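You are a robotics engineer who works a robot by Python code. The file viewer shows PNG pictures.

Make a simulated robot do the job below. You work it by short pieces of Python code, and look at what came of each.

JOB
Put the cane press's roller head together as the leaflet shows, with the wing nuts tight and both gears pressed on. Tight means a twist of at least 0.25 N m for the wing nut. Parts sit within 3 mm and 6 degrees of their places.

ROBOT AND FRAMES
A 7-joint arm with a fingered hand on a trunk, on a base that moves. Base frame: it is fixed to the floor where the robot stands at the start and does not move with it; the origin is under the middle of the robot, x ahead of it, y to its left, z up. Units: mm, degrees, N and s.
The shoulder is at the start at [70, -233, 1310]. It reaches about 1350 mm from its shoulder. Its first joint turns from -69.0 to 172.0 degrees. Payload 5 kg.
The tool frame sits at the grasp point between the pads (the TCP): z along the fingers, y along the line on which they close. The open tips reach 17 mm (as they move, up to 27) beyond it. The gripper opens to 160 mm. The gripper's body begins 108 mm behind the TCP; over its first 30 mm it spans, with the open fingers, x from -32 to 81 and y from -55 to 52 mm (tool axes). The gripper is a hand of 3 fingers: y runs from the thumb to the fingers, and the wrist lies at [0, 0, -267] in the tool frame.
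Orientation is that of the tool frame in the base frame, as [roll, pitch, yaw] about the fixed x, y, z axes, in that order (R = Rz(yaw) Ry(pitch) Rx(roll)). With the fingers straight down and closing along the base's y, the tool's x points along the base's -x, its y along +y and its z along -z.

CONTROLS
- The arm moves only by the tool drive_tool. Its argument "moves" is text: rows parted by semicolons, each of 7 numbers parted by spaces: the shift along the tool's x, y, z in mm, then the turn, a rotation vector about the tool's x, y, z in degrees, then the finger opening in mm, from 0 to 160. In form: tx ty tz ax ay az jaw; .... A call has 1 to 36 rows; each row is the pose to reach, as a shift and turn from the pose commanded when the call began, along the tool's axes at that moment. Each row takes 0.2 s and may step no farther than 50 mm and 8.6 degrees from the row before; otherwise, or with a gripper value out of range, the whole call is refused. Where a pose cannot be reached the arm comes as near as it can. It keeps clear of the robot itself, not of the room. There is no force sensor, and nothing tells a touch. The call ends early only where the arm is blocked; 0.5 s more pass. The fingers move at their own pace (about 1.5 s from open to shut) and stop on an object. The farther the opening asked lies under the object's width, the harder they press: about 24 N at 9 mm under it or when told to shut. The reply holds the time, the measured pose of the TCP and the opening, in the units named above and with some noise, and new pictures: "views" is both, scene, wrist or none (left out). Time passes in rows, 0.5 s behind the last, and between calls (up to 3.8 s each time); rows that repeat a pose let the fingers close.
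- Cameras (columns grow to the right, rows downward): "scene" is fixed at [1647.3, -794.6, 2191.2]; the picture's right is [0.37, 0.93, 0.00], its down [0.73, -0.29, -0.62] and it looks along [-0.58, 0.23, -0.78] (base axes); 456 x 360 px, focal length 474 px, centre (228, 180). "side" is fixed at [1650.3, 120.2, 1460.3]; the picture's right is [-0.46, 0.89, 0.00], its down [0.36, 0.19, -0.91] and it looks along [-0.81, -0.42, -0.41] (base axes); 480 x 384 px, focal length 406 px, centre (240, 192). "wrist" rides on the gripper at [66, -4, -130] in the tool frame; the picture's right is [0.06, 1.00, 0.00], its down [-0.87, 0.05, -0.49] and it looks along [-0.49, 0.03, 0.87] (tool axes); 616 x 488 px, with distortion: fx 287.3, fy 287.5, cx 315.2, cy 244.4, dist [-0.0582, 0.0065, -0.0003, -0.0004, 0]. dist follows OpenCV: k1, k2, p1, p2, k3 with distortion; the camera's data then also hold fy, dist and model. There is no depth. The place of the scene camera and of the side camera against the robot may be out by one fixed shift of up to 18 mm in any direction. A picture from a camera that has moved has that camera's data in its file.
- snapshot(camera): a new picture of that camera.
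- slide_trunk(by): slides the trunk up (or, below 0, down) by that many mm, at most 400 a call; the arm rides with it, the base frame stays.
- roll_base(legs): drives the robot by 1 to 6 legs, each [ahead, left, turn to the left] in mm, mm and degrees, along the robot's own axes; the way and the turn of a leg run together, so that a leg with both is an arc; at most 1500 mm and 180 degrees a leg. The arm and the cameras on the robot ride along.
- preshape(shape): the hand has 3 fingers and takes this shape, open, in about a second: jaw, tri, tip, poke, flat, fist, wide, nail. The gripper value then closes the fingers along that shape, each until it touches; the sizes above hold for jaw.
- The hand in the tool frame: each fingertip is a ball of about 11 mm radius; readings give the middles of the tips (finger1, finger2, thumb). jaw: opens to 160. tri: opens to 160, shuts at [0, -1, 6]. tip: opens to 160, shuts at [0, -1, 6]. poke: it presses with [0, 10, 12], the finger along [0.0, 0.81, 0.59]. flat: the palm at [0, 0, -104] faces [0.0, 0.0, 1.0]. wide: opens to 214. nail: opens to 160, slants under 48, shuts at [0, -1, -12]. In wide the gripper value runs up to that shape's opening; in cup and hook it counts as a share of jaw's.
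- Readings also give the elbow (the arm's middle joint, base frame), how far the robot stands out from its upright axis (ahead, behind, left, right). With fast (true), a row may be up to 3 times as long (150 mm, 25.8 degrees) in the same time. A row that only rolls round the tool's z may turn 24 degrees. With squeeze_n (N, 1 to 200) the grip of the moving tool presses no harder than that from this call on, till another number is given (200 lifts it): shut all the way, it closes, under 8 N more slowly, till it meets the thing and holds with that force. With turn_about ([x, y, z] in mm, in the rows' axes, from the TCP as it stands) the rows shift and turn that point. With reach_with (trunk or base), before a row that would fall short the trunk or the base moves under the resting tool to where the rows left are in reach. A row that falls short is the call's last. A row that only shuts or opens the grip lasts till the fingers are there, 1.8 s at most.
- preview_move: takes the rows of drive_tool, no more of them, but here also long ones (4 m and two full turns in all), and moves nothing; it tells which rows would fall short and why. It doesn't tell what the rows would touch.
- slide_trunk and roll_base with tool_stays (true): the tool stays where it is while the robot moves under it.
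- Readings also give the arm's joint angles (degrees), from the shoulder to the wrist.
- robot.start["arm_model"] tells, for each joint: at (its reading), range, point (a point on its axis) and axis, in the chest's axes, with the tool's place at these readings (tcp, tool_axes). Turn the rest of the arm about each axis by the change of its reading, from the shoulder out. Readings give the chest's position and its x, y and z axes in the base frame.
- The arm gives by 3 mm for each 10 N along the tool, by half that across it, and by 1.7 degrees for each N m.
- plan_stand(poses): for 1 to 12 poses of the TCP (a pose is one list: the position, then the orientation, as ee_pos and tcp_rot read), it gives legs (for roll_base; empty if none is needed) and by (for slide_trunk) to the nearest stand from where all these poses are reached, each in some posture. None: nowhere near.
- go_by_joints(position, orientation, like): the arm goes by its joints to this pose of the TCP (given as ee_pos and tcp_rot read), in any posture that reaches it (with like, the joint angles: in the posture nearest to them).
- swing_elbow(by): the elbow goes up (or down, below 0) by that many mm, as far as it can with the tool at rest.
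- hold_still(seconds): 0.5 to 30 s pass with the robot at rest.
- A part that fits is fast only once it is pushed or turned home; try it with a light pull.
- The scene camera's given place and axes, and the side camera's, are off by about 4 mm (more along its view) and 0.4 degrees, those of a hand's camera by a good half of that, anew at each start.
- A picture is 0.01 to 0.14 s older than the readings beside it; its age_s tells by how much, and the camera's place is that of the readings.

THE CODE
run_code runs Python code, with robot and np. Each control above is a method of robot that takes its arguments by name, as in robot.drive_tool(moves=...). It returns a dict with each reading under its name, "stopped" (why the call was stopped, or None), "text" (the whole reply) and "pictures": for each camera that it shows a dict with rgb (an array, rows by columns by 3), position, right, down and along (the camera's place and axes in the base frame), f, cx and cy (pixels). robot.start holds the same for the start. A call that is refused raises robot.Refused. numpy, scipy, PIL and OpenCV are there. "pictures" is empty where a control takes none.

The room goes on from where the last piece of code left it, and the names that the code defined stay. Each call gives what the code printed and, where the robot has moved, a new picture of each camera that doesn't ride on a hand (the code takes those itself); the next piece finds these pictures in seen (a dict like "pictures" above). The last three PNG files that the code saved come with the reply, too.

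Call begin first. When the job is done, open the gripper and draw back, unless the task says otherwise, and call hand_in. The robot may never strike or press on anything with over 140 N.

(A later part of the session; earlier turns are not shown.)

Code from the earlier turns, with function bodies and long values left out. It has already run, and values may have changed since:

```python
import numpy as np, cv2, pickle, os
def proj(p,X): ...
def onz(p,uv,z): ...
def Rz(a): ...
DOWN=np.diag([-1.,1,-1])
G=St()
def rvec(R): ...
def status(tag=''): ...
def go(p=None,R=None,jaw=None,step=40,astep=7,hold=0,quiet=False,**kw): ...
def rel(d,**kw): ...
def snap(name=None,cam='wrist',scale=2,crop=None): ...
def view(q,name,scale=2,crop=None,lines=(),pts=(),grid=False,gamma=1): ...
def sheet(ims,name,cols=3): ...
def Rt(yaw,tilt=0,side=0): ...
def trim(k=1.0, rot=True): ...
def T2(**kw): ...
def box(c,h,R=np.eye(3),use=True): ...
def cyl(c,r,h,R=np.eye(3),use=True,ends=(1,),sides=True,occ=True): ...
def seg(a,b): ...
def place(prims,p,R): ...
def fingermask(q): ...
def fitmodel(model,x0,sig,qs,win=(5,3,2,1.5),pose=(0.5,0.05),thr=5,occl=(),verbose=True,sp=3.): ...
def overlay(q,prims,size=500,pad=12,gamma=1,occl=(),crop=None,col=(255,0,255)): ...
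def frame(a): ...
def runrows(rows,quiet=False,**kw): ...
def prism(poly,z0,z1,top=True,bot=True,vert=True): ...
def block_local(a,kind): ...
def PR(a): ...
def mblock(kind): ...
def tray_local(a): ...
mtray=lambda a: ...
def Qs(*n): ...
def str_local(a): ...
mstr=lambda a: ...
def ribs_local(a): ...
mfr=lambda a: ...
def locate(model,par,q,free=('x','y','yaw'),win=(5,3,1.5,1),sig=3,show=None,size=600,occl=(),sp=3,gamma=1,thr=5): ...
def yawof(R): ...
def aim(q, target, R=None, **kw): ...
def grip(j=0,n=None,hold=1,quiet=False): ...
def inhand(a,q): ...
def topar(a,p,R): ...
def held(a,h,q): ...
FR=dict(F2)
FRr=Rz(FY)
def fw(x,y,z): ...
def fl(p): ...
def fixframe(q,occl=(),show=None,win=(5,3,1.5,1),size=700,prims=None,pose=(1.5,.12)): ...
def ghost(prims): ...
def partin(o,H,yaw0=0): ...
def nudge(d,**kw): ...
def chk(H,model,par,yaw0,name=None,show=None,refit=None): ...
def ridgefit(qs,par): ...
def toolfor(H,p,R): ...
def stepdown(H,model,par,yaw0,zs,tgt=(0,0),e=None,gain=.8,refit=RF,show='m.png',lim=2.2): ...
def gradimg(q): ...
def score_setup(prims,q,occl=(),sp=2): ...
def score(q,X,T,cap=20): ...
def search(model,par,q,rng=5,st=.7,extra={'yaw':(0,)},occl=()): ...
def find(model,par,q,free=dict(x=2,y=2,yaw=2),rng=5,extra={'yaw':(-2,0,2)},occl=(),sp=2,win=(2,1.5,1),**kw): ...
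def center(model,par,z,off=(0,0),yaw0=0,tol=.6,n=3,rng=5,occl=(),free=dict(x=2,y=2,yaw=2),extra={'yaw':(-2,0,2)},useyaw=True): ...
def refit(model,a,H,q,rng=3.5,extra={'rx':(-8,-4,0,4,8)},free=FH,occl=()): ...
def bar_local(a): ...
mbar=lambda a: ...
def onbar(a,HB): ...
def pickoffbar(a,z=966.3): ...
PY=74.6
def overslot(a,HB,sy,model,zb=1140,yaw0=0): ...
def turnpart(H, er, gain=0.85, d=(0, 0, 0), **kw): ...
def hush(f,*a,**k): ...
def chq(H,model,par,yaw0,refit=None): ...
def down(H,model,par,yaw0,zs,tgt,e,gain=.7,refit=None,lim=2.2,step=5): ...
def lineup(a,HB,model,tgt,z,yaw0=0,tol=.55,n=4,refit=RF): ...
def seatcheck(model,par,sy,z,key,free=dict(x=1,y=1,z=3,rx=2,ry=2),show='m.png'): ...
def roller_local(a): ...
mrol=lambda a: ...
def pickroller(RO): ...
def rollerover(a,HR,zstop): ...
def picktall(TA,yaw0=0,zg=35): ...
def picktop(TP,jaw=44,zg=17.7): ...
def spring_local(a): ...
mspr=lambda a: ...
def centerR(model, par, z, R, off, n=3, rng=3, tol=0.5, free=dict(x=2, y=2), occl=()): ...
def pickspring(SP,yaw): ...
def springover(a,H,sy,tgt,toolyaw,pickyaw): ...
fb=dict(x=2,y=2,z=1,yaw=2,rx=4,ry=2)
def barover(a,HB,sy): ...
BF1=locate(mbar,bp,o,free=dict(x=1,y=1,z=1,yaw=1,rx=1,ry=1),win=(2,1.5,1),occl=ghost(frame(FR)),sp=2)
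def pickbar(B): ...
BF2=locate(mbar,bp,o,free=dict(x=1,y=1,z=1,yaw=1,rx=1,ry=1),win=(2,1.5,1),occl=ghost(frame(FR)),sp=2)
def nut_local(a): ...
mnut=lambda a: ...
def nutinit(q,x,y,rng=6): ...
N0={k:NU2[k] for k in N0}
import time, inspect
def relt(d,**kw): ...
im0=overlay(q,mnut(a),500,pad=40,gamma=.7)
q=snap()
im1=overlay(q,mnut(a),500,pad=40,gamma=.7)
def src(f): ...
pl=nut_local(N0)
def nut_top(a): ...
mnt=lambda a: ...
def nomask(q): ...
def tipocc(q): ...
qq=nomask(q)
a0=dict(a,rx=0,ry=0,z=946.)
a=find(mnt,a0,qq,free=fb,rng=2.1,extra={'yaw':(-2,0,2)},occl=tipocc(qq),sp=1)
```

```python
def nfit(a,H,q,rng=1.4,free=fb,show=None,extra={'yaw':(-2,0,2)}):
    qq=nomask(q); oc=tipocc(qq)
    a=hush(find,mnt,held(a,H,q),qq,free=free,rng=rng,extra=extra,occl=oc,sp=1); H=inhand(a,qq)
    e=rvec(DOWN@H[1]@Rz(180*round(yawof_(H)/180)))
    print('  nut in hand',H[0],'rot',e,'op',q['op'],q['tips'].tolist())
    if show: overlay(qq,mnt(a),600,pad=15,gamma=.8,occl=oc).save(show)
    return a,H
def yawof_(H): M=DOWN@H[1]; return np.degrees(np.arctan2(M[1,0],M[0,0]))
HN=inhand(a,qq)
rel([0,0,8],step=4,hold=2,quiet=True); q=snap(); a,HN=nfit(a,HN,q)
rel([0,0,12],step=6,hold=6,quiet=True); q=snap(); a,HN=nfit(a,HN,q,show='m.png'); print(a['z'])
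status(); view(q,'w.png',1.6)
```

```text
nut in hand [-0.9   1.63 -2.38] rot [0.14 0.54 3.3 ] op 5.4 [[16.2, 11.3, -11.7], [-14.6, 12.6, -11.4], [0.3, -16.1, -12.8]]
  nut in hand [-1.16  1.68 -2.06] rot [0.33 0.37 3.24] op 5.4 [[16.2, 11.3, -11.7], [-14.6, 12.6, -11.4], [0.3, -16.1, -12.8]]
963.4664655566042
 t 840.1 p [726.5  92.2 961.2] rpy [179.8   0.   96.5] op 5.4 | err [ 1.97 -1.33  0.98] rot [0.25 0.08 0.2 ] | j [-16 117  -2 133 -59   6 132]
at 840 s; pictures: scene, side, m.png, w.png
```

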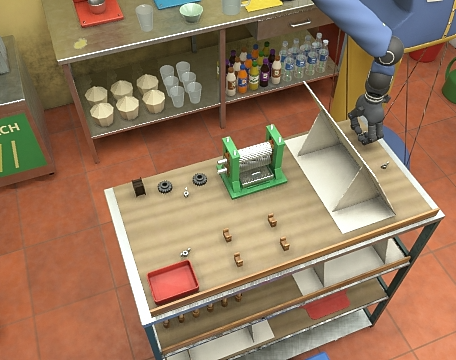

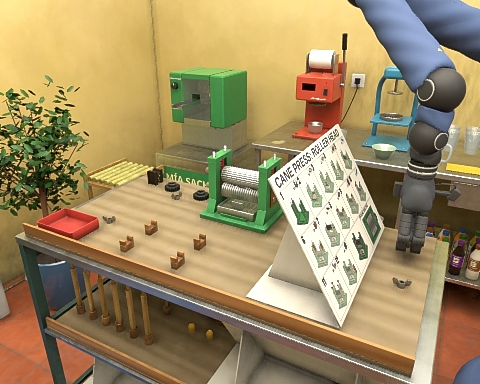

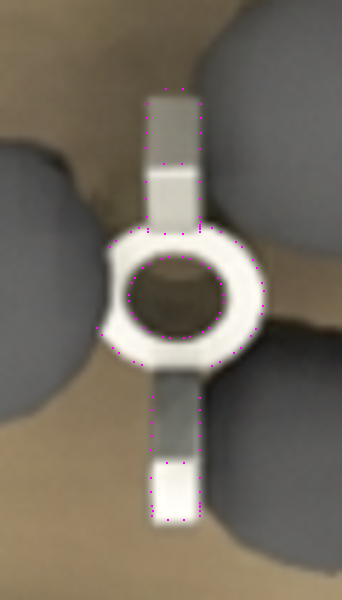

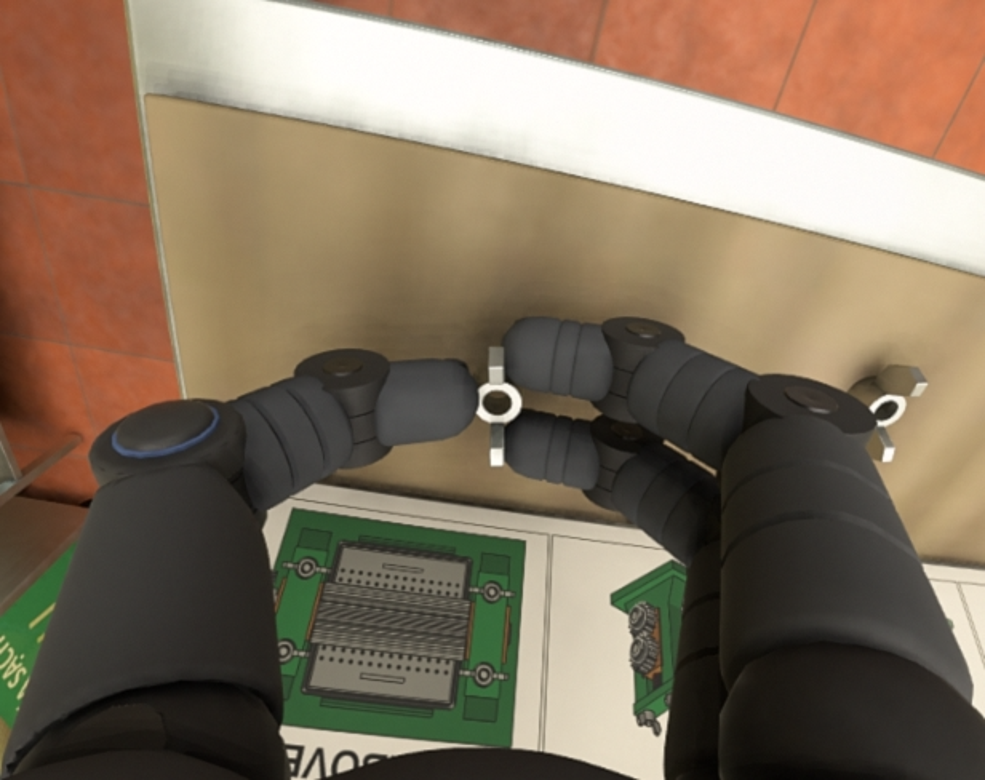

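```python
def onplane_tool(q,uv,x):
    A=onz(q,uv,900.); B=onz(q,uv,1000. if q['P'][2]<1000 else q['P'][2])
    A=q['R'].T@(np.array(A).ravel()-q['P']); B=q['R'].T@(np.array(B).ravel()-q['P']); t=(x-A[0])/(B[0]-A[0]); return A+t*(B-A)
for nm,uv,xs in (('thumb dip',(342,368),(11,12.5)),('thumb dip L',(296,370),(11,12.5)),('thumb dip R',(389,368),(11,12.5)),('thumb pip',(165,428),(13,15)),('f1 dip',(643,331),(24.5,26)),('f1 dipL',(603,329),(24.5,26)),('f1 dipR',(685,336),(24.5,26)),('f1 pip',(808,401),(26,28)),('f2 dip',(625,432),(-5.5,-4))):
    print(nm,[onplane_tool(q,np.array(uv)/1.6,x).round(1) for x in xs])
print(G.extra and len(G.extra), BF1,BF2)
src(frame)
```

```text
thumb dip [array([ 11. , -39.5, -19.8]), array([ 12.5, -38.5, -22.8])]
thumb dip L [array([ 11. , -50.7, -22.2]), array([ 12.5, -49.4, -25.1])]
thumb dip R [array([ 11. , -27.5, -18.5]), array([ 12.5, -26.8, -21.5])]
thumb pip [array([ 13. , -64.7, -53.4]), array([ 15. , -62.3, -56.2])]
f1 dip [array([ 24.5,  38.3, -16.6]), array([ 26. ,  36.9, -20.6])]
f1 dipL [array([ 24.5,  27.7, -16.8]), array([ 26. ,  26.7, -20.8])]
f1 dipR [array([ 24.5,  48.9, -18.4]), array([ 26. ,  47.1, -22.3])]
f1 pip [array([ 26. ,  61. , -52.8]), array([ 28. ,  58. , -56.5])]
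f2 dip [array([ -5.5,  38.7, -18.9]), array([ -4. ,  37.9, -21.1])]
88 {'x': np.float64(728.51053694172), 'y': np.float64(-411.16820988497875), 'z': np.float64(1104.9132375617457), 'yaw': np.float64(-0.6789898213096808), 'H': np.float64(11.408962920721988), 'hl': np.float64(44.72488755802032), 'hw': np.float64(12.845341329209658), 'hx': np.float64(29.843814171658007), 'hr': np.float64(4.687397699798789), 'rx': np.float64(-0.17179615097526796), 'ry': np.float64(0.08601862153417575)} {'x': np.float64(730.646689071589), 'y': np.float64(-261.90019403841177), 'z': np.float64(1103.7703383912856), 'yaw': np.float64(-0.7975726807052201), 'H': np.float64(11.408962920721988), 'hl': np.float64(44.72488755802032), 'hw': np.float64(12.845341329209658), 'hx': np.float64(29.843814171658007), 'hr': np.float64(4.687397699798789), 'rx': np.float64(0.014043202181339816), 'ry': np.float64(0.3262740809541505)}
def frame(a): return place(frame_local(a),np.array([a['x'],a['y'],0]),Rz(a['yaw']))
at 840 s; pictures: none, as the robot has not moved
```

```python
SX=29.6
rel([0,0,60],step=15,quiet=True)
go([728,92,1290],step=30,quiet=True)
st=fw(SX,PY,1290)
go(st,Rt(0),step=30,astep=6,quiet=True)
go(st,Rt(80),astep=8,quiet=True); go(st,Rt(160),astep=8,quiet=True)
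go(fw(SX,PY,1175),step=20,hold=1,quiet=True); trim(.8); status()
q=snap(); a,HN=nfit(a,HN,q)
o=fixframe(q,ghost(mnut(a)),'m.png',size=900); view(q,'w.png',1.6)
```

```text
t 855.3 p [ 763.1 -263.  1175.1] rpy [-179.9    0.1  -19.9] op 4.3 | err [ 0.86 -0.88 -0.02] rot [-0.   -0.02 -0.04] | j [  -5  133  -28   92  -54   42 -153] 
  nut in hand [-1.39  1.46 -1.69] rot [-1.21  0.36  2.78] op 4.3 [[14.9, 10.6, -10.7], [-14.8, 12.9, -11.3], [0.3, -16.1, -12.8]]
  pose fix [ 1.26 -0.69 -1.05] [ 0.02 -0.01  0.02]
at 855 s; pictures: scene, side, m.png, w.png
```

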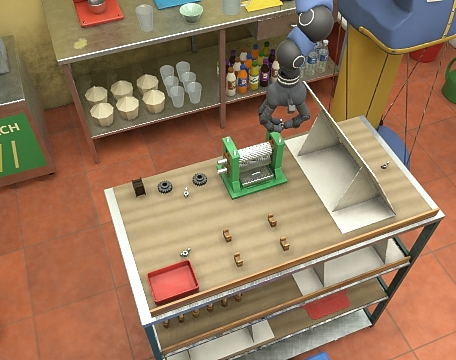

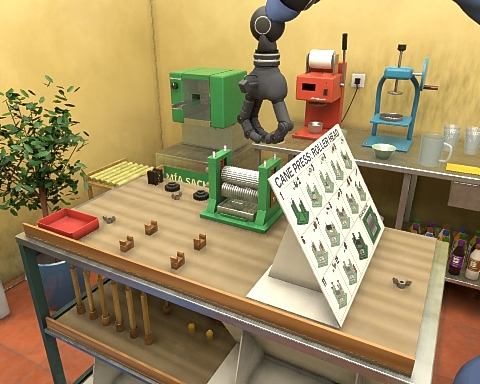

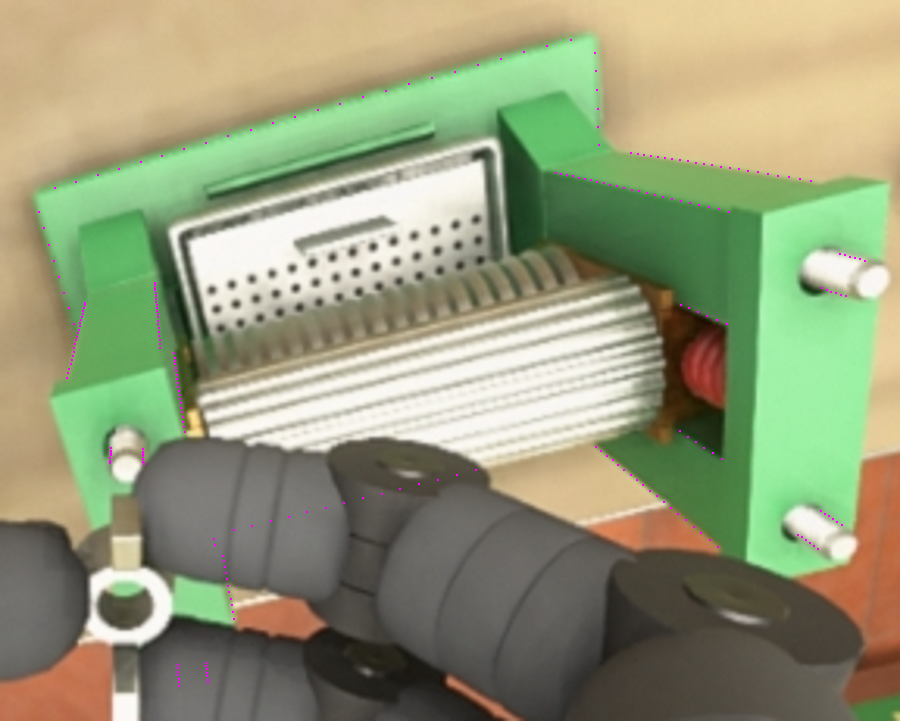

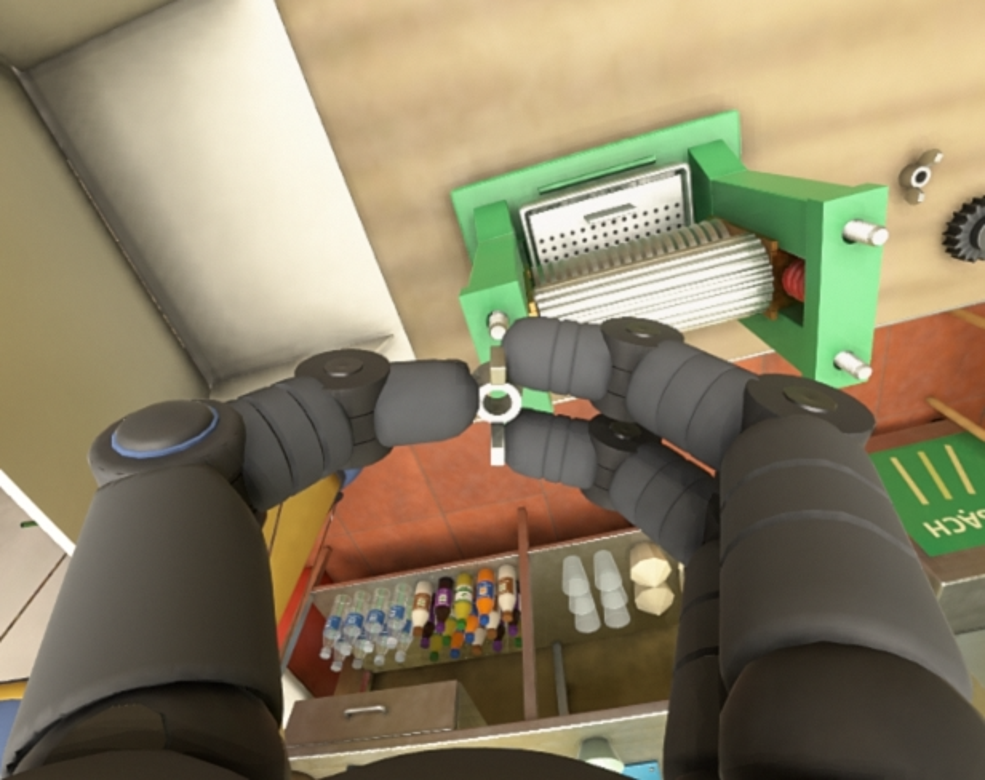

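```python
print(sum(1 for m in G.extra if m.get('use')), len(G.extra))
for B in (BF1,BF2):
    B.update(z=1104.5,rx=0,ry=0)
    b=locate(mbar,B,o,free=dict(x=.7,y=.7,z=.3,yaw=.5),win=(2,1.5,1),occl=ghost(frame(FR))+ghost(mnut(a))); B.update(b); print(fl([B['x'],B['y'],B['z']]))
EX0=list(G.extra)
barsP=lambda: [m for B in (BF1,BF2) for m in mbar(B)]
print([ (m['t'],m.get('use')) for m in mbar(BF1)])
print([ (m['t'],np.round(m['c'],0).tolist()) for m in G.extra[-8:] if 'c' in m])
print([(np.round(fl(m['c']),2).tolist(),m['r'],m['h'],m['ends']) for m in frame(FR) if m['t']=='cyl'])
overlay(o,frame(FR)+barsP(),900,crop=[280,110,570,250]).save('m.png')
```

```text
0 88
{'x': 727.68, 'y': -410.63, 'z': 1104.39, 'yaw': -0.68}
  n [90] med [0.17]
[  -0.66  -73.77 1104.39]
{'x': 730.75, 'y': -262.05, 'z': 1104.47, 'yaw': -0.82}
  n [43] med [0.2]
[   0.06   74.84 1104.47]
[('box', True), ('cyl', True), ('cyl', True)]
[('cyl', [731.0, -262.0, 1102.0]), ('cyl', [731.0, -263.0, 1079.0]), ('box', [729.0, -411.0, 1111.0]), ('cyl', [699.0, -411.0, 1111.0]), ('cyl', [758.0, -412.0, 1111.0]), ('box', [731.0, -262.0, 1109.0]), ('cyl', [701.0, -261.0, 1110.0]), ('cyl', [761.0, -262.0, 1109.0])]
[([-29.38, -74.55, 1115.5], np.float64(3.5229365891139484), 11.0, ()), ([29.38, -74.55, 1115.5], np.float64(3.5229365891139484), 11.0, ()), ([-29.38, 74.55, 1115.5], np.float64(3.5229365891139484), 11.0, ()), ([29.38, 74.55, 1115.5], np.float64(3.5229365891139484), 11.0, ())]
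at 855 s; pictures: m.png
```

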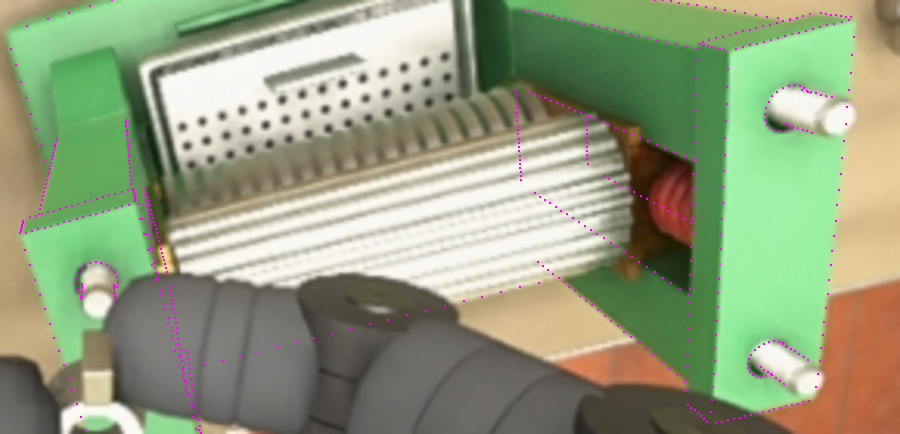

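```python
SX=29.45
G.extra=EX0[:-6]+barsP()
fni=dict(x=1,y=1,z=.8,yaw=2,rx=2.5,ry=1.5)
def nchk(show=None,free=fni,quiet=False):
    global a,HN
    q=snap(); a,HN=hush(nfit,a,HN,q,free=free,extra={'yaw':(0,)},rng=1.4)
    o=hush(fixframe,q,ghost(mnut(a))); G.o=o; G.q=q
    a=held(a,HN,o); p,R=PR(a); e=fl(p); ax=FRr.T@R[:,2]; er=np.degrees([-ax[1],ax[0],0])
    if not quiet: print(f"  nut {np.round(e,1)} tilt {np.round(er[:2],1)} yaw {a['yaw']:.1f}| hand {np.round(HN[0],1)} {(yawof_(HN)+90)%180-90:.1f} op {q['op']} | dz {q['P'][2]-G.cp[2]:.1f} dyaw {(yawof(q['R'])-yawof(G.cR)+180)%360-180:.2f} toolyaw {yawof(q['R']):.1f} j7 {G.L['joint angles'][6] if 'joint angles' in G.L else 0}")
    if show:
        uv=np.array(proj(o,p+[0,0,8])).ravel(); im=overlay(o,frame(FR)+G.extra+mnt(a),600,crop=[int(uv[0])-60,int(uv[1])-65,int(uv[0])+60,int(uv[1])+55],gamma=.85,occl=tipocc(o))
        G.im=im
        if show is not True: im.save(show)
    return e,er
def nline(tgt,z,n=4,tol=.35):
    for i in range(n):
        e,er=nchk(); d=np.array([tgt[0]-e[0],tgt[1]-e[1],z-e[2]])
        if np.abs(d[:2]).max()<tol and np.abs(er).max()<1.2 and abs(d[2])<1.2 or i==n-1: break
        turnpart(HN,er*(np.abs(er)>.8),gain=.7,d=d*[.75,.75,1],quiet=True,step=7)
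    return e,er
print(list(G.L.keys()))
T=(SX,PY)
e,er=nline(T,1148,n=2); e,er=nline(T,1133,n=5); nchk('m.png')
```

```text
['stopped', 'text', 'time_s', 'ee_pos', 'tcp_rot', 'opening', 'shape', 'fingertips', 'joint angles', 'elbow', "joints allow a turn about the tool's z of", 'trunk travel left (down, up)', 'robot x, y, heading', 'stands out', 'chest position', 'chest axes', 'pictures']
  nut [  31.4   73.9 1175.6] tilt [ 1.3 -0.5] yaw -17.1| hand [-1.5  1.5 -1.5] 2.7 op 4.3 | dz 0.0 dyaw 0.04 toolyaw 160.2 j7 -152.9
  nut [  30.    73.9 1147.7] tilt [ 0.7 -0.7] yaw -17.0| hand [-1.6  1.4 -1.4] 2.7 op 4.3 | dz -0.5 dyaw 0.06 toolyaw 160.2 j7 -152.1
  nut [  30.    74.  1147.7] tilt [ 0.6 -0.7] yaw -17.0| hand [-1.6  1.4 -1.3] 2.7 op 4.3 | dz -0.5 dyaw 0.06 toolyaw 160.2 j7 -152.1
  nut [  29.    73.9 1132.6] tilt [-1.7  0.2] yaw -17.3| hand [-1.7  1.5 -1.3] 2.5 op 4.4 | dz -0.5 dyaw 0.07 toolyaw 160.2 j7 -151.6
  nut [  29.2   74.3 1133.4] tilt [-1.3  0.3] yaw -17.2| hand [-1.7  1.6 -1.3] 2.6 op 4.4 | dz -0.1 dyaw 0.03 toolyaw 160.2 j7 -152.1
  nut [  29.2   74.2 1132.6] tilt [-0.9  0.3] yaw -17.3| hand [-1.7  1.7 -1.2] 2.5 op 4.4 | dz 0.6 dyaw 0.01 toolyaw 160.2 j7 -152.4
  nut [  29.3   74.6 1133.7] tilt [-0.2  0.5] yaw -17.3| hand [-1.7  1.8 -1.1] 2.5 op 4.4 | dz 0.5 dyaw -0.01 toolyaw 160.1 j7 -152.8
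  nut [  29.3   74.6 1133.6] tilt [-0.3  0.6] yaw -17.3| hand [-1.7  1.8 -1.1] 2.5 op 4.4 | dz 0.5 dyaw -0.01 toolyaw 160.1 j7 -152.8
at 859 s; pictures: scene, side, m.png
```

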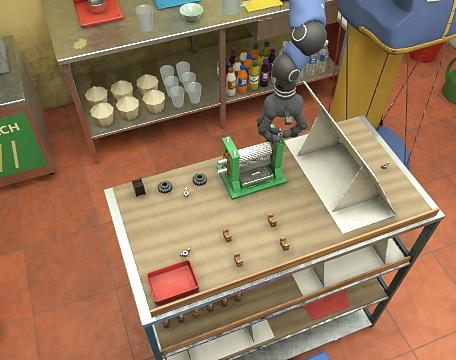

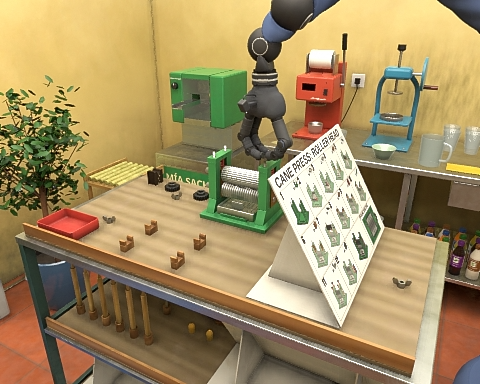

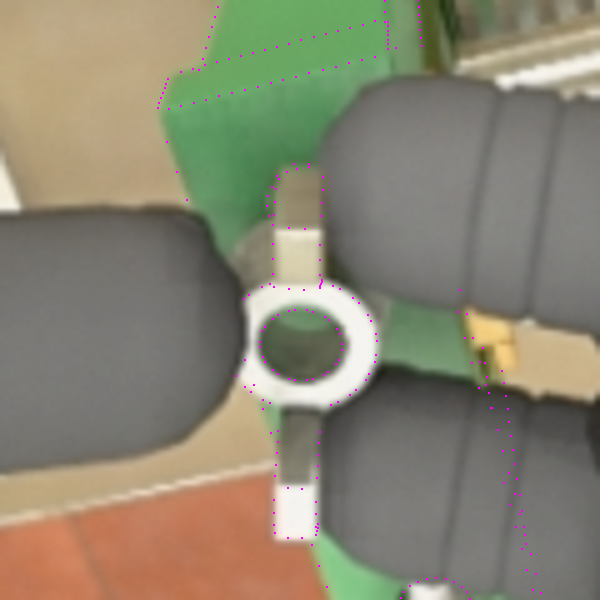

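```python
ray=np.array([-.49,0.03,.87])
HN=(HN[0]-ray*.8,HN[1])
fnj=dict(x=1,y=1,z=.25,yaw=2,rx=2.5,ry=1.)
e,er=nchk(free=fnj); ims=[]
for z in (1131,1129.5,1128,1126.5,1125):
    nudge([.6*(T[0]-e[0]),.6*(T[1]-e[1]),z-e[2]],step=3,hold=1,quiet=True)
    e,er=nchk(True,free=fnj); ims.append(G.im.resize((400,400)))
    if e[2]-z>1.6: print('held'); break
sheet(ims,'m.png',3)
```

```text
nut [  29.7   74.5 1134.3] tilt [-0.2  0.4] yaw -17.3| hand [-1.3  1.7 -1.7] 2.5 op 4.4 | dz 0.5 dyaw -0.01 toolyaw 160.1 j7 -152.8
  nut [  30.3   74.4 1130.9] tilt [-0.3  0.5] yaw -17.3| hand [-1.3  1.8 -1.7] 2.5 op 4.4 | dz 0.4 dyaw 0.01 toolyaw 160.2 j7 -152.7
  nut [  30.2   75.  1130.2] tilt [-0.4  0.5] yaw -17.3| hand [-1.3  1.8 -1.7] 2.5 op 4.4 | dz 0.2 dyaw 0.01 toolyaw 160.2 j7 -152.7
  nut [  29.4   74.9 1127.1] tilt [-1.   0.6] yaw -17.2| hand [-1.2  1.9 -1.7] 2.6 op 4.4 | dz -0.6 dyaw -0.03 toolyaw 160.1 j7 -152.6
  nut [  29.3   74.7 1127.1] tilt [0.3 0.4] yaw -16.4| hand [-1.3  2.2 -1.7] 3.4 op 4.6 | dz -0.0 dyaw -0.03 toolyaw 160.1 j7 -152.6
  nut [  29.    74.5 1124.8] tilt [ 1.9 -0. ] yaw -16.0| hand [-1.3  1.9 -1.7] 3.8 op 4.7 | dz 0.5 dyaw 0.02 toolyaw 160.2 j7 -152.5
at 863 s; pictures: scene, side, m.png
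```

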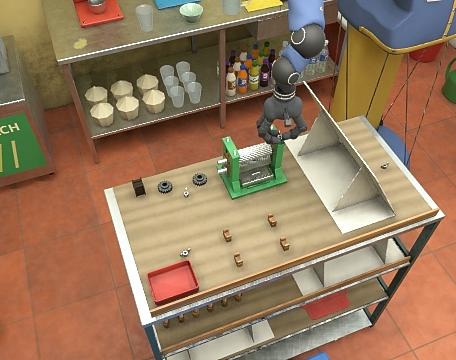

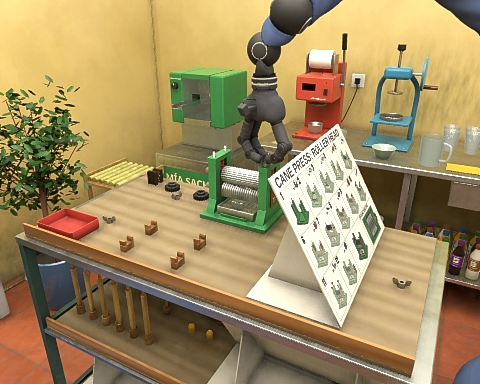

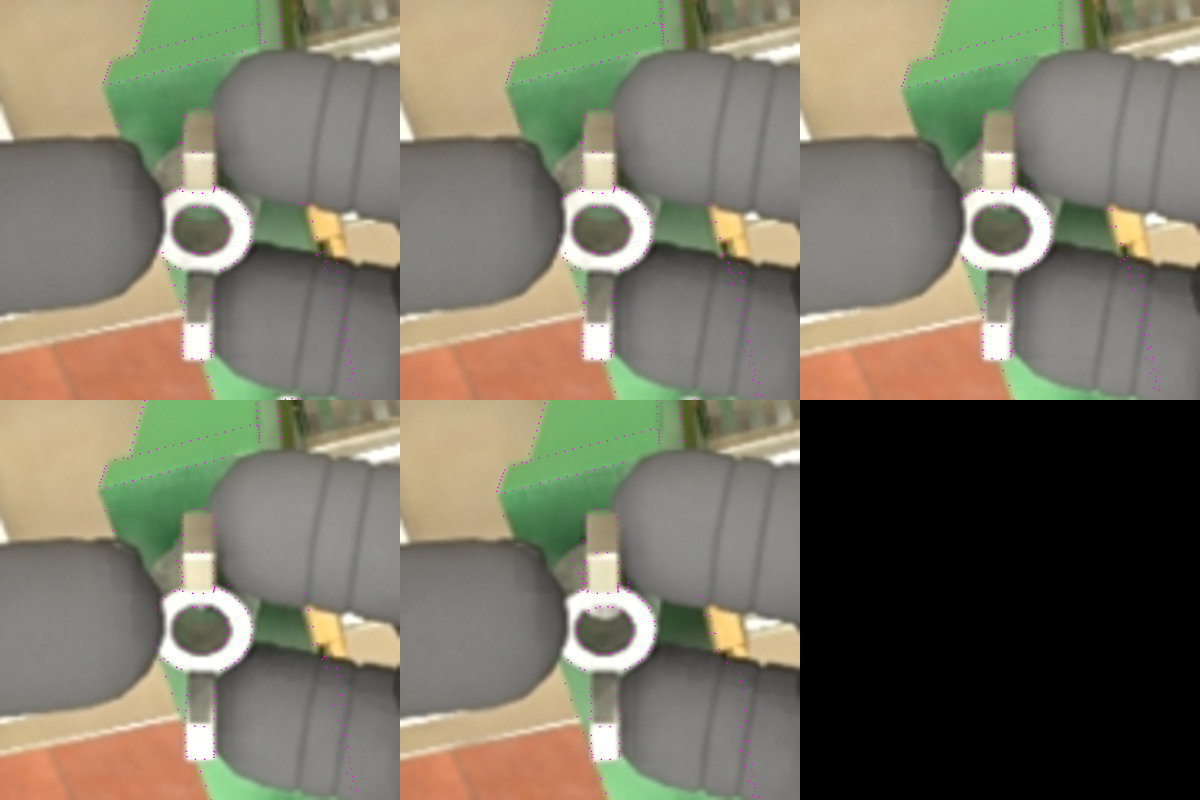

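```python
ims=[]
for k in range(6):
    z=e[2]-1.3
    nudge([.5*(T[0]-e[0]),.5*(T[1]-e[1]),-1.3],step=3,hold=1,quiet=True)
    e,er=nchk(True,free=fnj); ims.append(G.im.resize((400,400))); print('     cmd nut z',(G.cp+G.cR@HN[0])[2].round(1))
    if G.q['P'][2]-G.cp[2]>1.5 or HN[0][2]<-2.6: print('held'); break
sheet(ims,'m.png',3)
```

```text
nut [  29.3   74.9 1123.9] tilt [1.3 0.3] yaw -16.4| hand [-1.4  2.  -1.8] 3.4 op 4.7 | dz 0.2 dyaw -0.00 toolyaw 160.2 j7 -152.5
     cmd nut z 1124.0
  nut [  29.1   75.  1122.6] tilt [1.1 0.4] yaw -16.3| hand [-1.4  2.  -1.8] 3.5 op 4.7 | dz 0.5 dyaw 0.06 toolyaw 160.2 j7 -152.4
     cmd nut z 1122.7
  nut [  29.8   74.8 1121.2] tilt [1.5 0.6] yaw -16.4| hand [-1.6  1.9 -1.8] 3.3 op 4.7 | dz -0.1 dyaw -0.02 toolyaw 160.1 j7 -152.4
     cmd nut z 1121.4
  nut [  29.5   74.8 1119.7] tilt [0.4 0.5] yaw -16.0| hand [-1.4  1.9 -1.7] 3.8 op 4.9 | dz 0.4 dyaw -0.02 toolyaw 160.1 j7 -152.4
     cmd nut z 1120.1
  nut [  29.    74.5 1118.6] tilt [-0.5  0.5] yaw -16.0| hand [-2.2  1.4 -1.7] 3.9 op 5.3 | dz 0.8 dyaw -0.05 toolyaw 160.1 j7 -152.5
     cmd nut z 1118.8
  nut [  28.9   74.7 1118.4] tilt [-0.2  0.3] yaw -16.1| hand [-2.2  1.2 -1.7] 3.7 op 5.3 | dz 1.8 dyaw -0.04 toolyaw 160.1 j7 -152.5
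     cmd nut z 1117.5
held
at 866 s; pictures: scene, side, m.png
```

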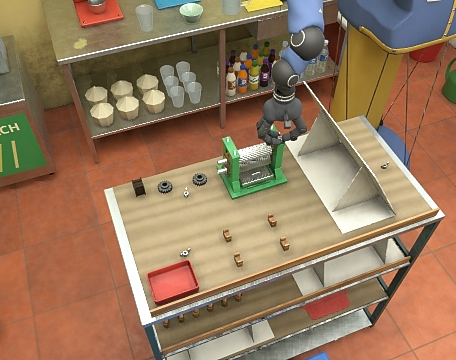

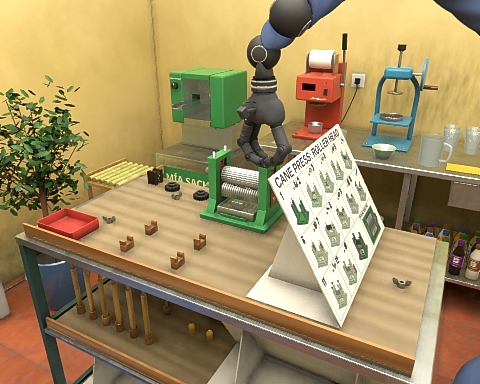

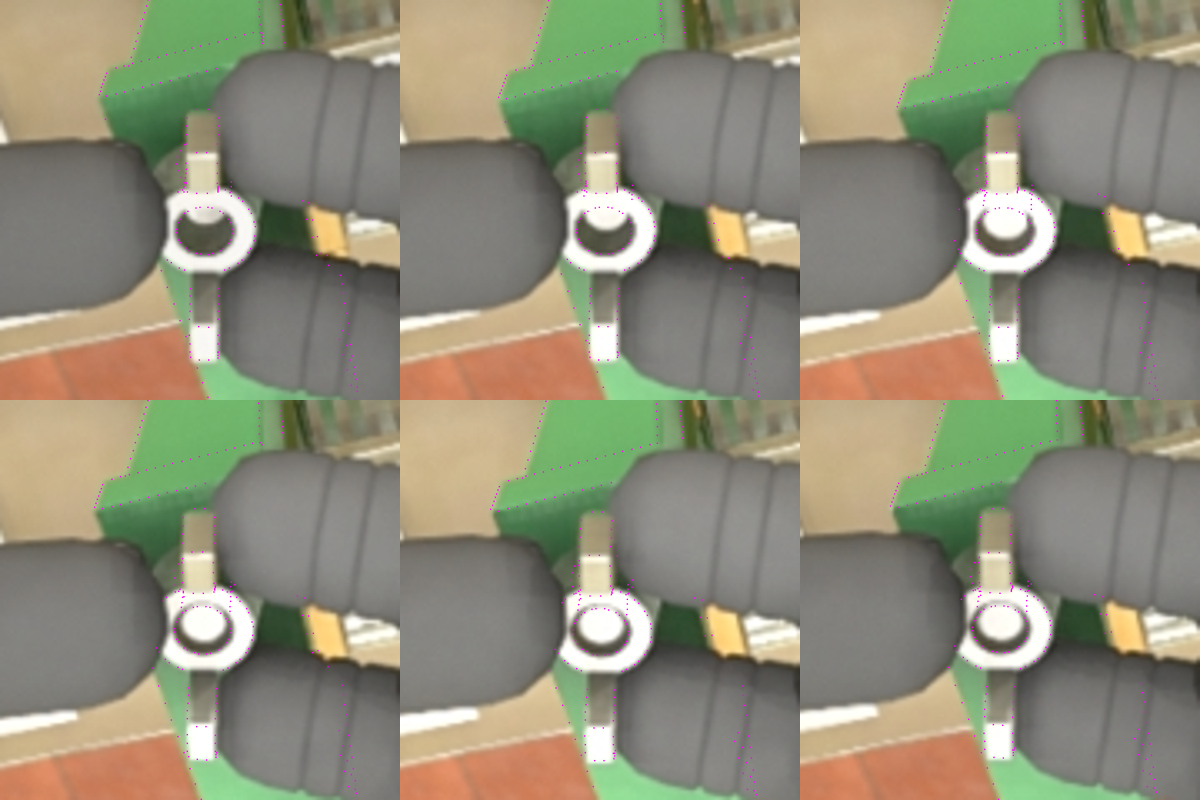

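```python
def twist(deg,ax,dz=0,d=(0,0),st=7.5,hold=1,jaw=None,**kw):
    # turn about the vertical through the tool point ax (deg<0: clockwise from above)
    c=G.cp+G.cR@np.array(ax,float); n=max(1,int(np.ceil(abs(deg)/st))); rows=[]
    for i in range(1,n+1):
        R=Rz(deg*i/n)@G.cR; rows.append((c+np.array([d[0],d[1],dz])*i/n-R@np.array(ax,float),R,G.jaw if jaw is None else jaw))
    runrows(rows+[rows[-1]]*hold,True,**kw)
AX=np.array([-1.5,1.8,-1.7]); ims=[]
for k in range(3):
    twist(-30,AX)
    e,er=nchk(True,free=fnj); ims.append(G.im.resize((400,400))); print('     axis in frame',fl(G.o['P']+G.o['R']@AX).round(1))
sheet(ims,'m.png',3)
```

```text
nut [  29.2   75.  1117.6] tilt [ 0.7 -0.5] yaw -45.3| hand [-2.7  1.4 -1.7] 4.0 op 5.3 | dz 1.5 dyaw 0.38 toolyaw 130.5 j7 -125.4
     axis in frame [  29.8   73.8 1117.6]
  nut [  29.7   75.  1119.8] tilt [0.4 0.4] yaw -73.8| hand [-3.3  1.5 -1.7] 5.9 op 4.6 | dz 1.3 dyaw 0.05 toolyaw 100.2 j7 -97.6
     axis in frame [  29.8   73.2 1119.8]
  nut [  30.2   75.8 1118.4] tilt [0.9 0.4] yaw -103.5| hand [-4.   1.9 -1.7] 6.1 op 4.3 | dz 0.7 dyaw 0.14 toolyaw 70.3 j7 -69.0
     axis in frame [  29.5   73.4 1118.3]
at 869 s; pictures: scene, side, m.png
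```

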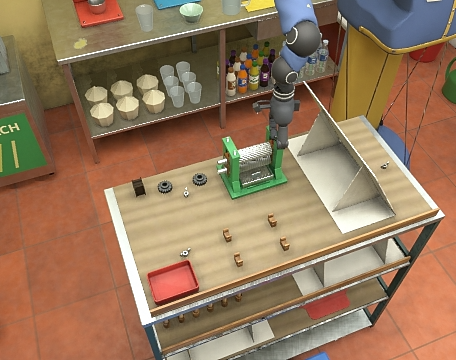

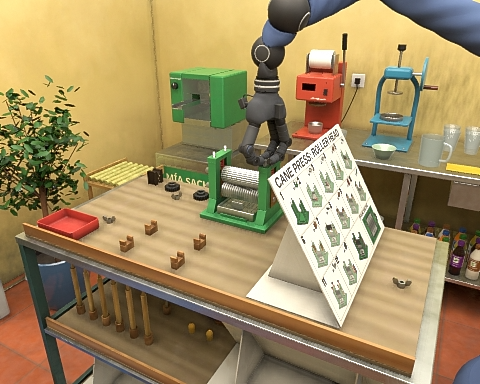

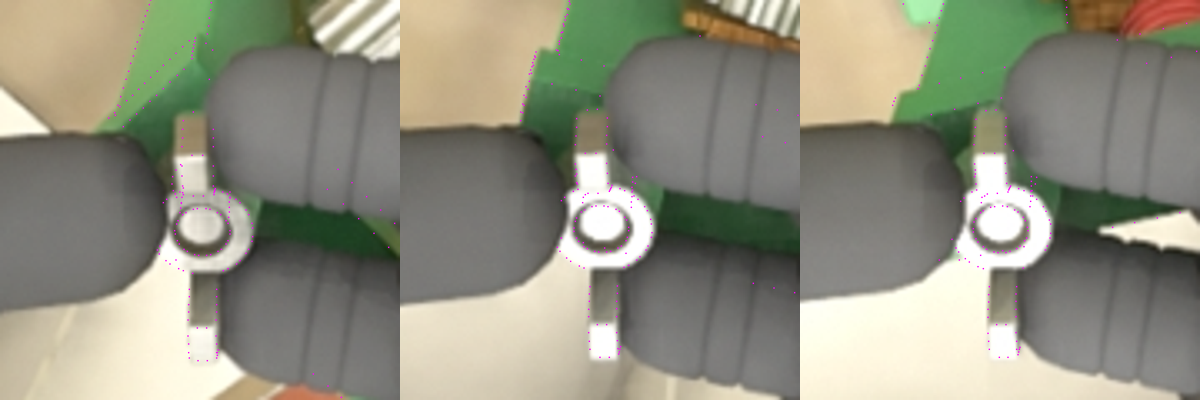

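```python
def ring(c,r,n=14):
    th=np.linspace(0,2*np.pi,n+1); k=r/np.cos(np.pi/n/1.5)
    return [seg([c[0]+k*np.cos(th[i]),c[1]+k*np.sin(th[i]),c[2]],[c[0]+k*np.cos(th[i+1]),c[1]+k*np.sin(th[i+1]),c[2]]) for i in range(n)]
mns=lambda a: place(nut_top(a)+ring([0,0,a['hs']],a['rs']),*PR(a))
def zoom(q,p,r=22,s=16,gamma=1.6):
    from PIL import Image
    uv=np.array(proj(q,p)).ravel(); u,v=int(uv[0]),int(uv[1]); im=q['rgb'][v-r:v+r,u-r:u+r].astype(float)/255
    return Image.fromarray((255*im**gamma).astype(np.uint8)).resize((2*r*s,2*r*s),Image.BICUBIC)
oo=nomask(G.o); b=locate(mns,dict(a,hs=10,rs=2.8),oo,free=dict(x=.5,y=.5,hs=1.5,rs=.3),win=(1.5,1,1),occl=tipocc(oo),sp=.7)
sheet([zoom(oo,PR(a)[0]+[0,0,11],s=14),overlay(oo,mns(b),616,pad=5,gamma=1.6)],'m.png',2)
```

```text
{'x': 760.9, 'y': -261.6, 'hs': 9.55, 'rs': 2.98}
  n [196] med [0.26]
at 869 s; pictures: m.png
```

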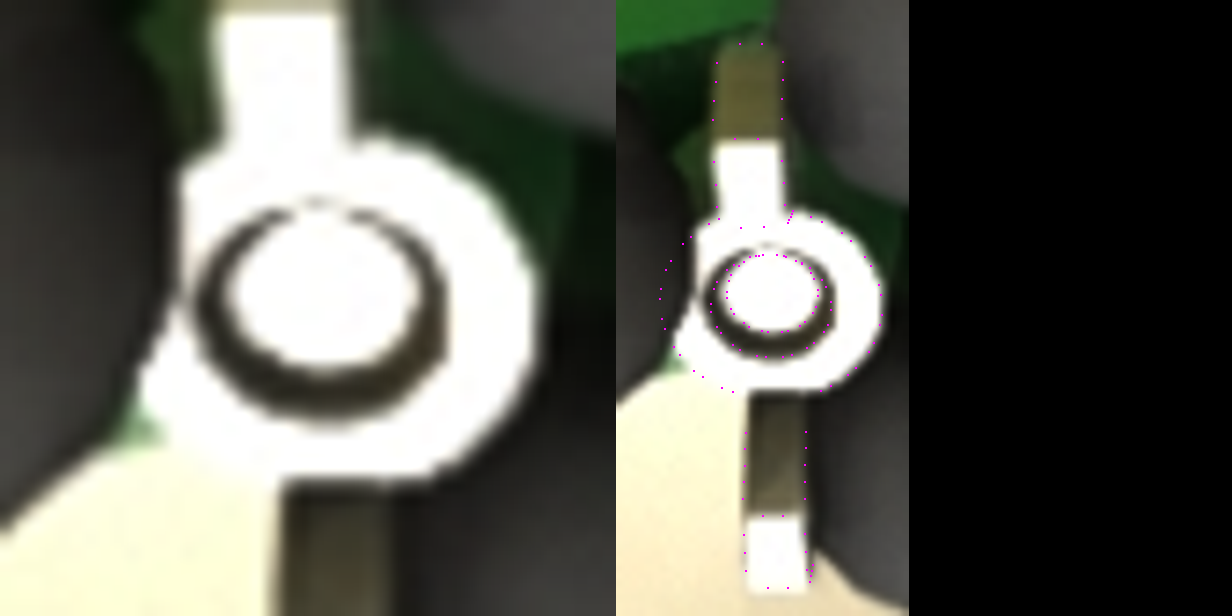

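```python
G.hs=9.5
def nhs(o=None):
    oo=nomask(G.o if o is None else o)
    b=hush(locate,mns,dict(a,hs=G.hs,rs=2.95),oo,free=dict(x=.5,y=.5,hs=2,rs=.1),win=(1.5,1,1),occl=tipocc(oo),sp=.7); G.hs=b['hs']
    print(f"     hs {b['hs']:.2f} tips",oo['tips'].tolist(),'axis in frame',fl(oo['P']+oo['R']@AX).round(1)); return zoom(oo,PR(a)[0]+[0,0,11],r=45,s=5,gamma=1.2)
ims=[nhs()]
for k in range(3):
    twist(-30,AX)
    e,er=nchk(free=fnj); ims.append(nhs())
sheet(ims,'m.png',2)
```

```text
hs 9.53 tips [[14.8, 10.7, -11.8], [-15.1, 13.1, -12.0], [0.4, -16.3, -12.3]] axis in frame [  29.5   73.4 1118.3]
  nut [  31.4   75.9 1117.7] tilt [ 0.9 -0.2] yaw -133.1| hand [-4.3  2.5 -1.7] 6.6 op 4.9 | dz 0.8 dyaw -0.11 toolyaw 40.0 j7 -37.9
     hs 9.50 tips [[14.8, 10.6, -12.0], [-15.4, 14.3, -12.0], [0.3, -15.2, -13.4]] axis in frame [  29.7   73.5 1117.6]
  nut [  32.5   74.8 1117.5] tilt [ 0.9 -0.6] yaw -163.0| hand [-4.5  2.9 -1.8] 6.3 op 5.0 | dz 0.6 dyaw -0.07 toolyaw 10.1 j7 -8.1
     hs 9.65 tips [[14.8, 10.6, -12.0], [-15.4, 14.3, -12.0], [0.3, -15.2, -13.4]] axis in frame [  29.8   73.1 1117.4]
  nut [  32.4   73.4 1117.1] tilt [ 0.4 -0.9] yaw 167.0| hand [-3.9  2.9 -1.8] 6.5 op 5.0 | dz -0.2 dyaw -0.06 toolyaw -19.9 j7 22.3
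     hs 9.69 tips [[14.8, 10.6, -12.0], [-15.4, 14.3, -12.0], [0.3, -15.2, -13.4]] axis in frame [  29.8   73.2 1117. ]
at 873 s; pictures: scene, side, m.png
```

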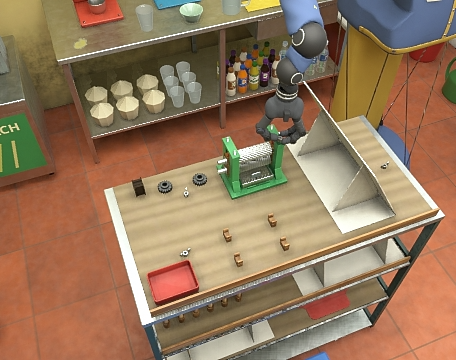

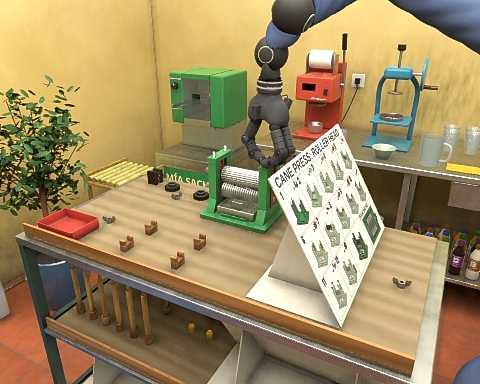

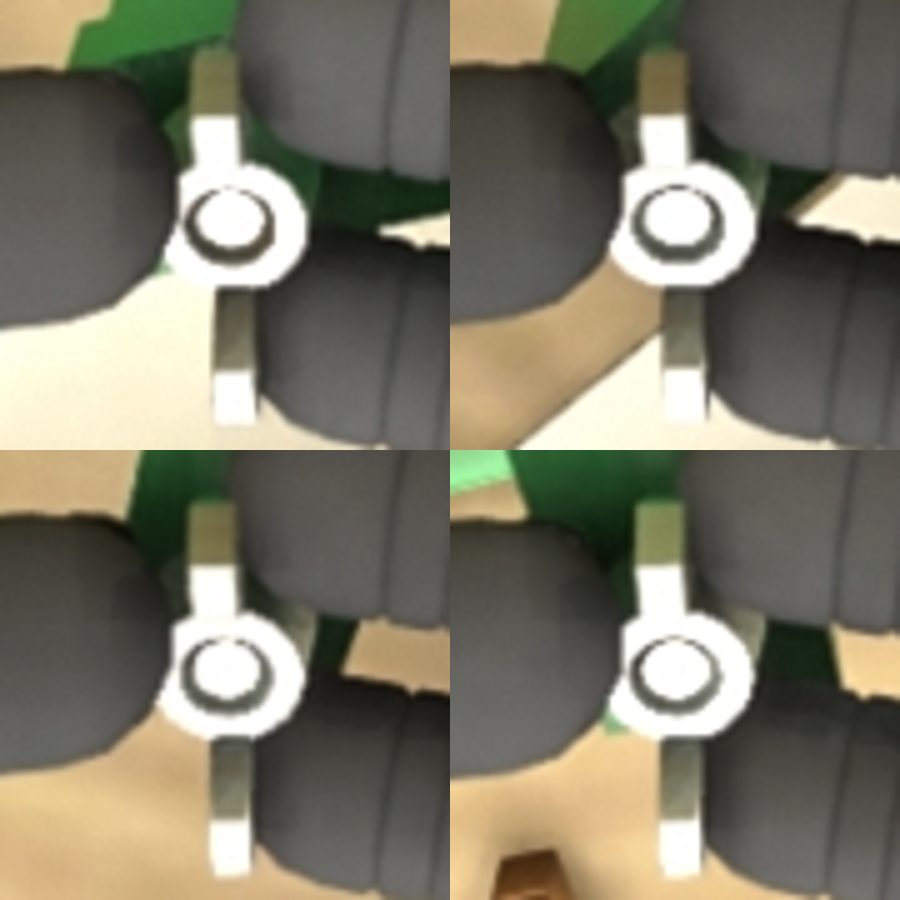

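```python
o=fixframe(G.q,ghost(mnut(a)),None,pose=(4,.3))
overlay(o,frame(FR)+G.extra+ring(fw(SX,PY,1129),3)+ring(fw(-SX,PY,1129),3)+ring(fw(-SX,-PY,1129),3)+ring(fw(SX,-PY,1129),3),1200,crop=[60,60,420,330]).save('m.png')
status()
```

```text
pose fix [ 0.33 -1.39 -0.34] [-0.08 -0.03  0.74]
 t 873.0 p [ 756.9 -263.8 1115.6] rpy [-178.2    0.7  160. ] op 5.0 | err [ 0.44 -0.51 -0.21] rot [-0.02  0.   -0.16] | j [  1 120 -20  93 -70  27  22]
at 873 s; pictures: m.png
```

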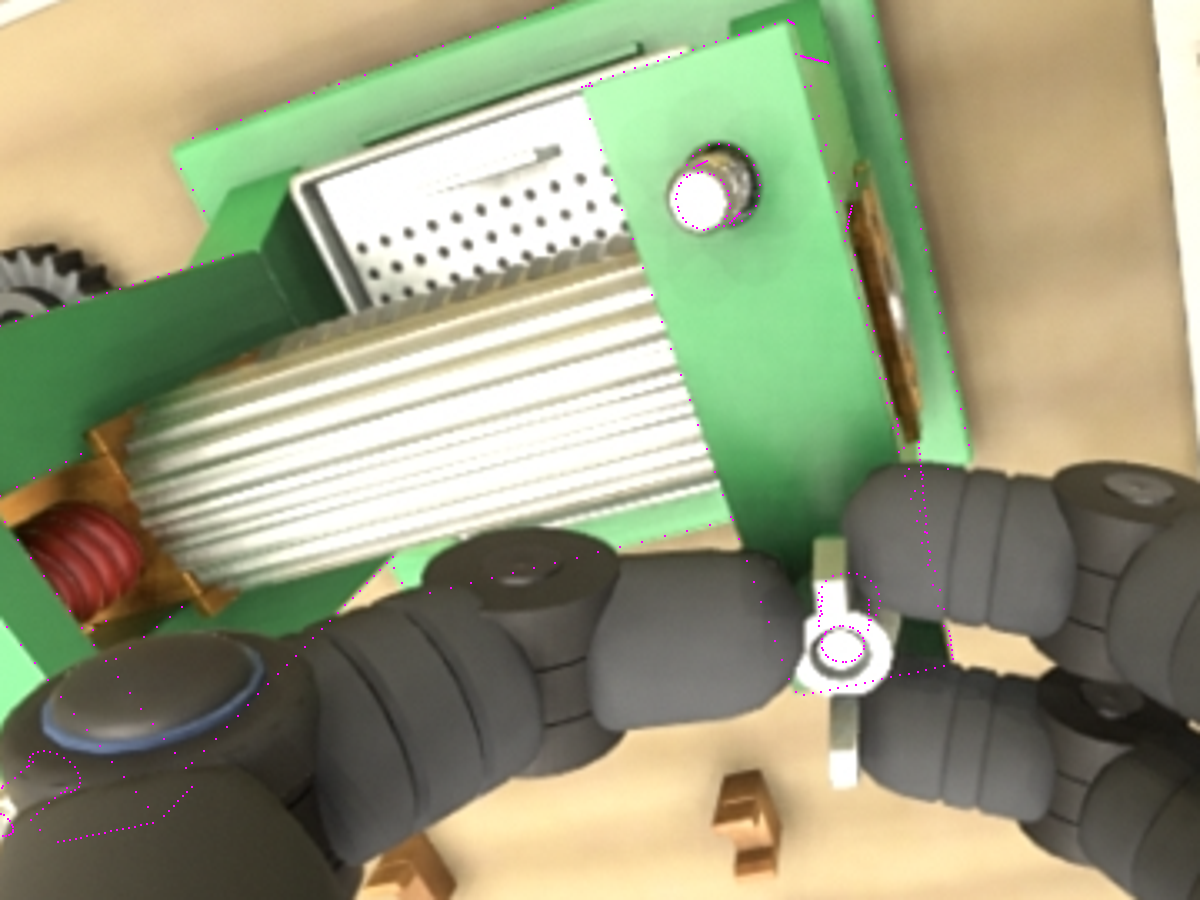

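```python
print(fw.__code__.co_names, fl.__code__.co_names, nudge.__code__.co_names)
print({k:v for k,v in FR.items()}); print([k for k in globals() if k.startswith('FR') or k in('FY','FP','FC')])
print(fl(o['P']+o['R']@AX))
```

```text
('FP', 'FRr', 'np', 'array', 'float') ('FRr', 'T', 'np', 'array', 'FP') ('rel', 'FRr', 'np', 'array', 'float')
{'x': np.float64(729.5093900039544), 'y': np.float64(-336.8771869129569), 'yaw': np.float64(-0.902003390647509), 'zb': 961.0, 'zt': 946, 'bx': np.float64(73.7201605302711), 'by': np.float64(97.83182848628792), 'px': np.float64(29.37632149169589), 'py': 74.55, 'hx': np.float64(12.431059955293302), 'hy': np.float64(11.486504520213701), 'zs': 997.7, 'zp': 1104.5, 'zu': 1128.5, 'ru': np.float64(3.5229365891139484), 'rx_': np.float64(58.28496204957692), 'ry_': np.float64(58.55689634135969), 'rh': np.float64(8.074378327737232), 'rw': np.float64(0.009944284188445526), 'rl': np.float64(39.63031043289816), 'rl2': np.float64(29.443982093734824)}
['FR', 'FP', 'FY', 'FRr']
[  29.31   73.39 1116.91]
at 873 s; pictures: none, as the robot has not moved
```

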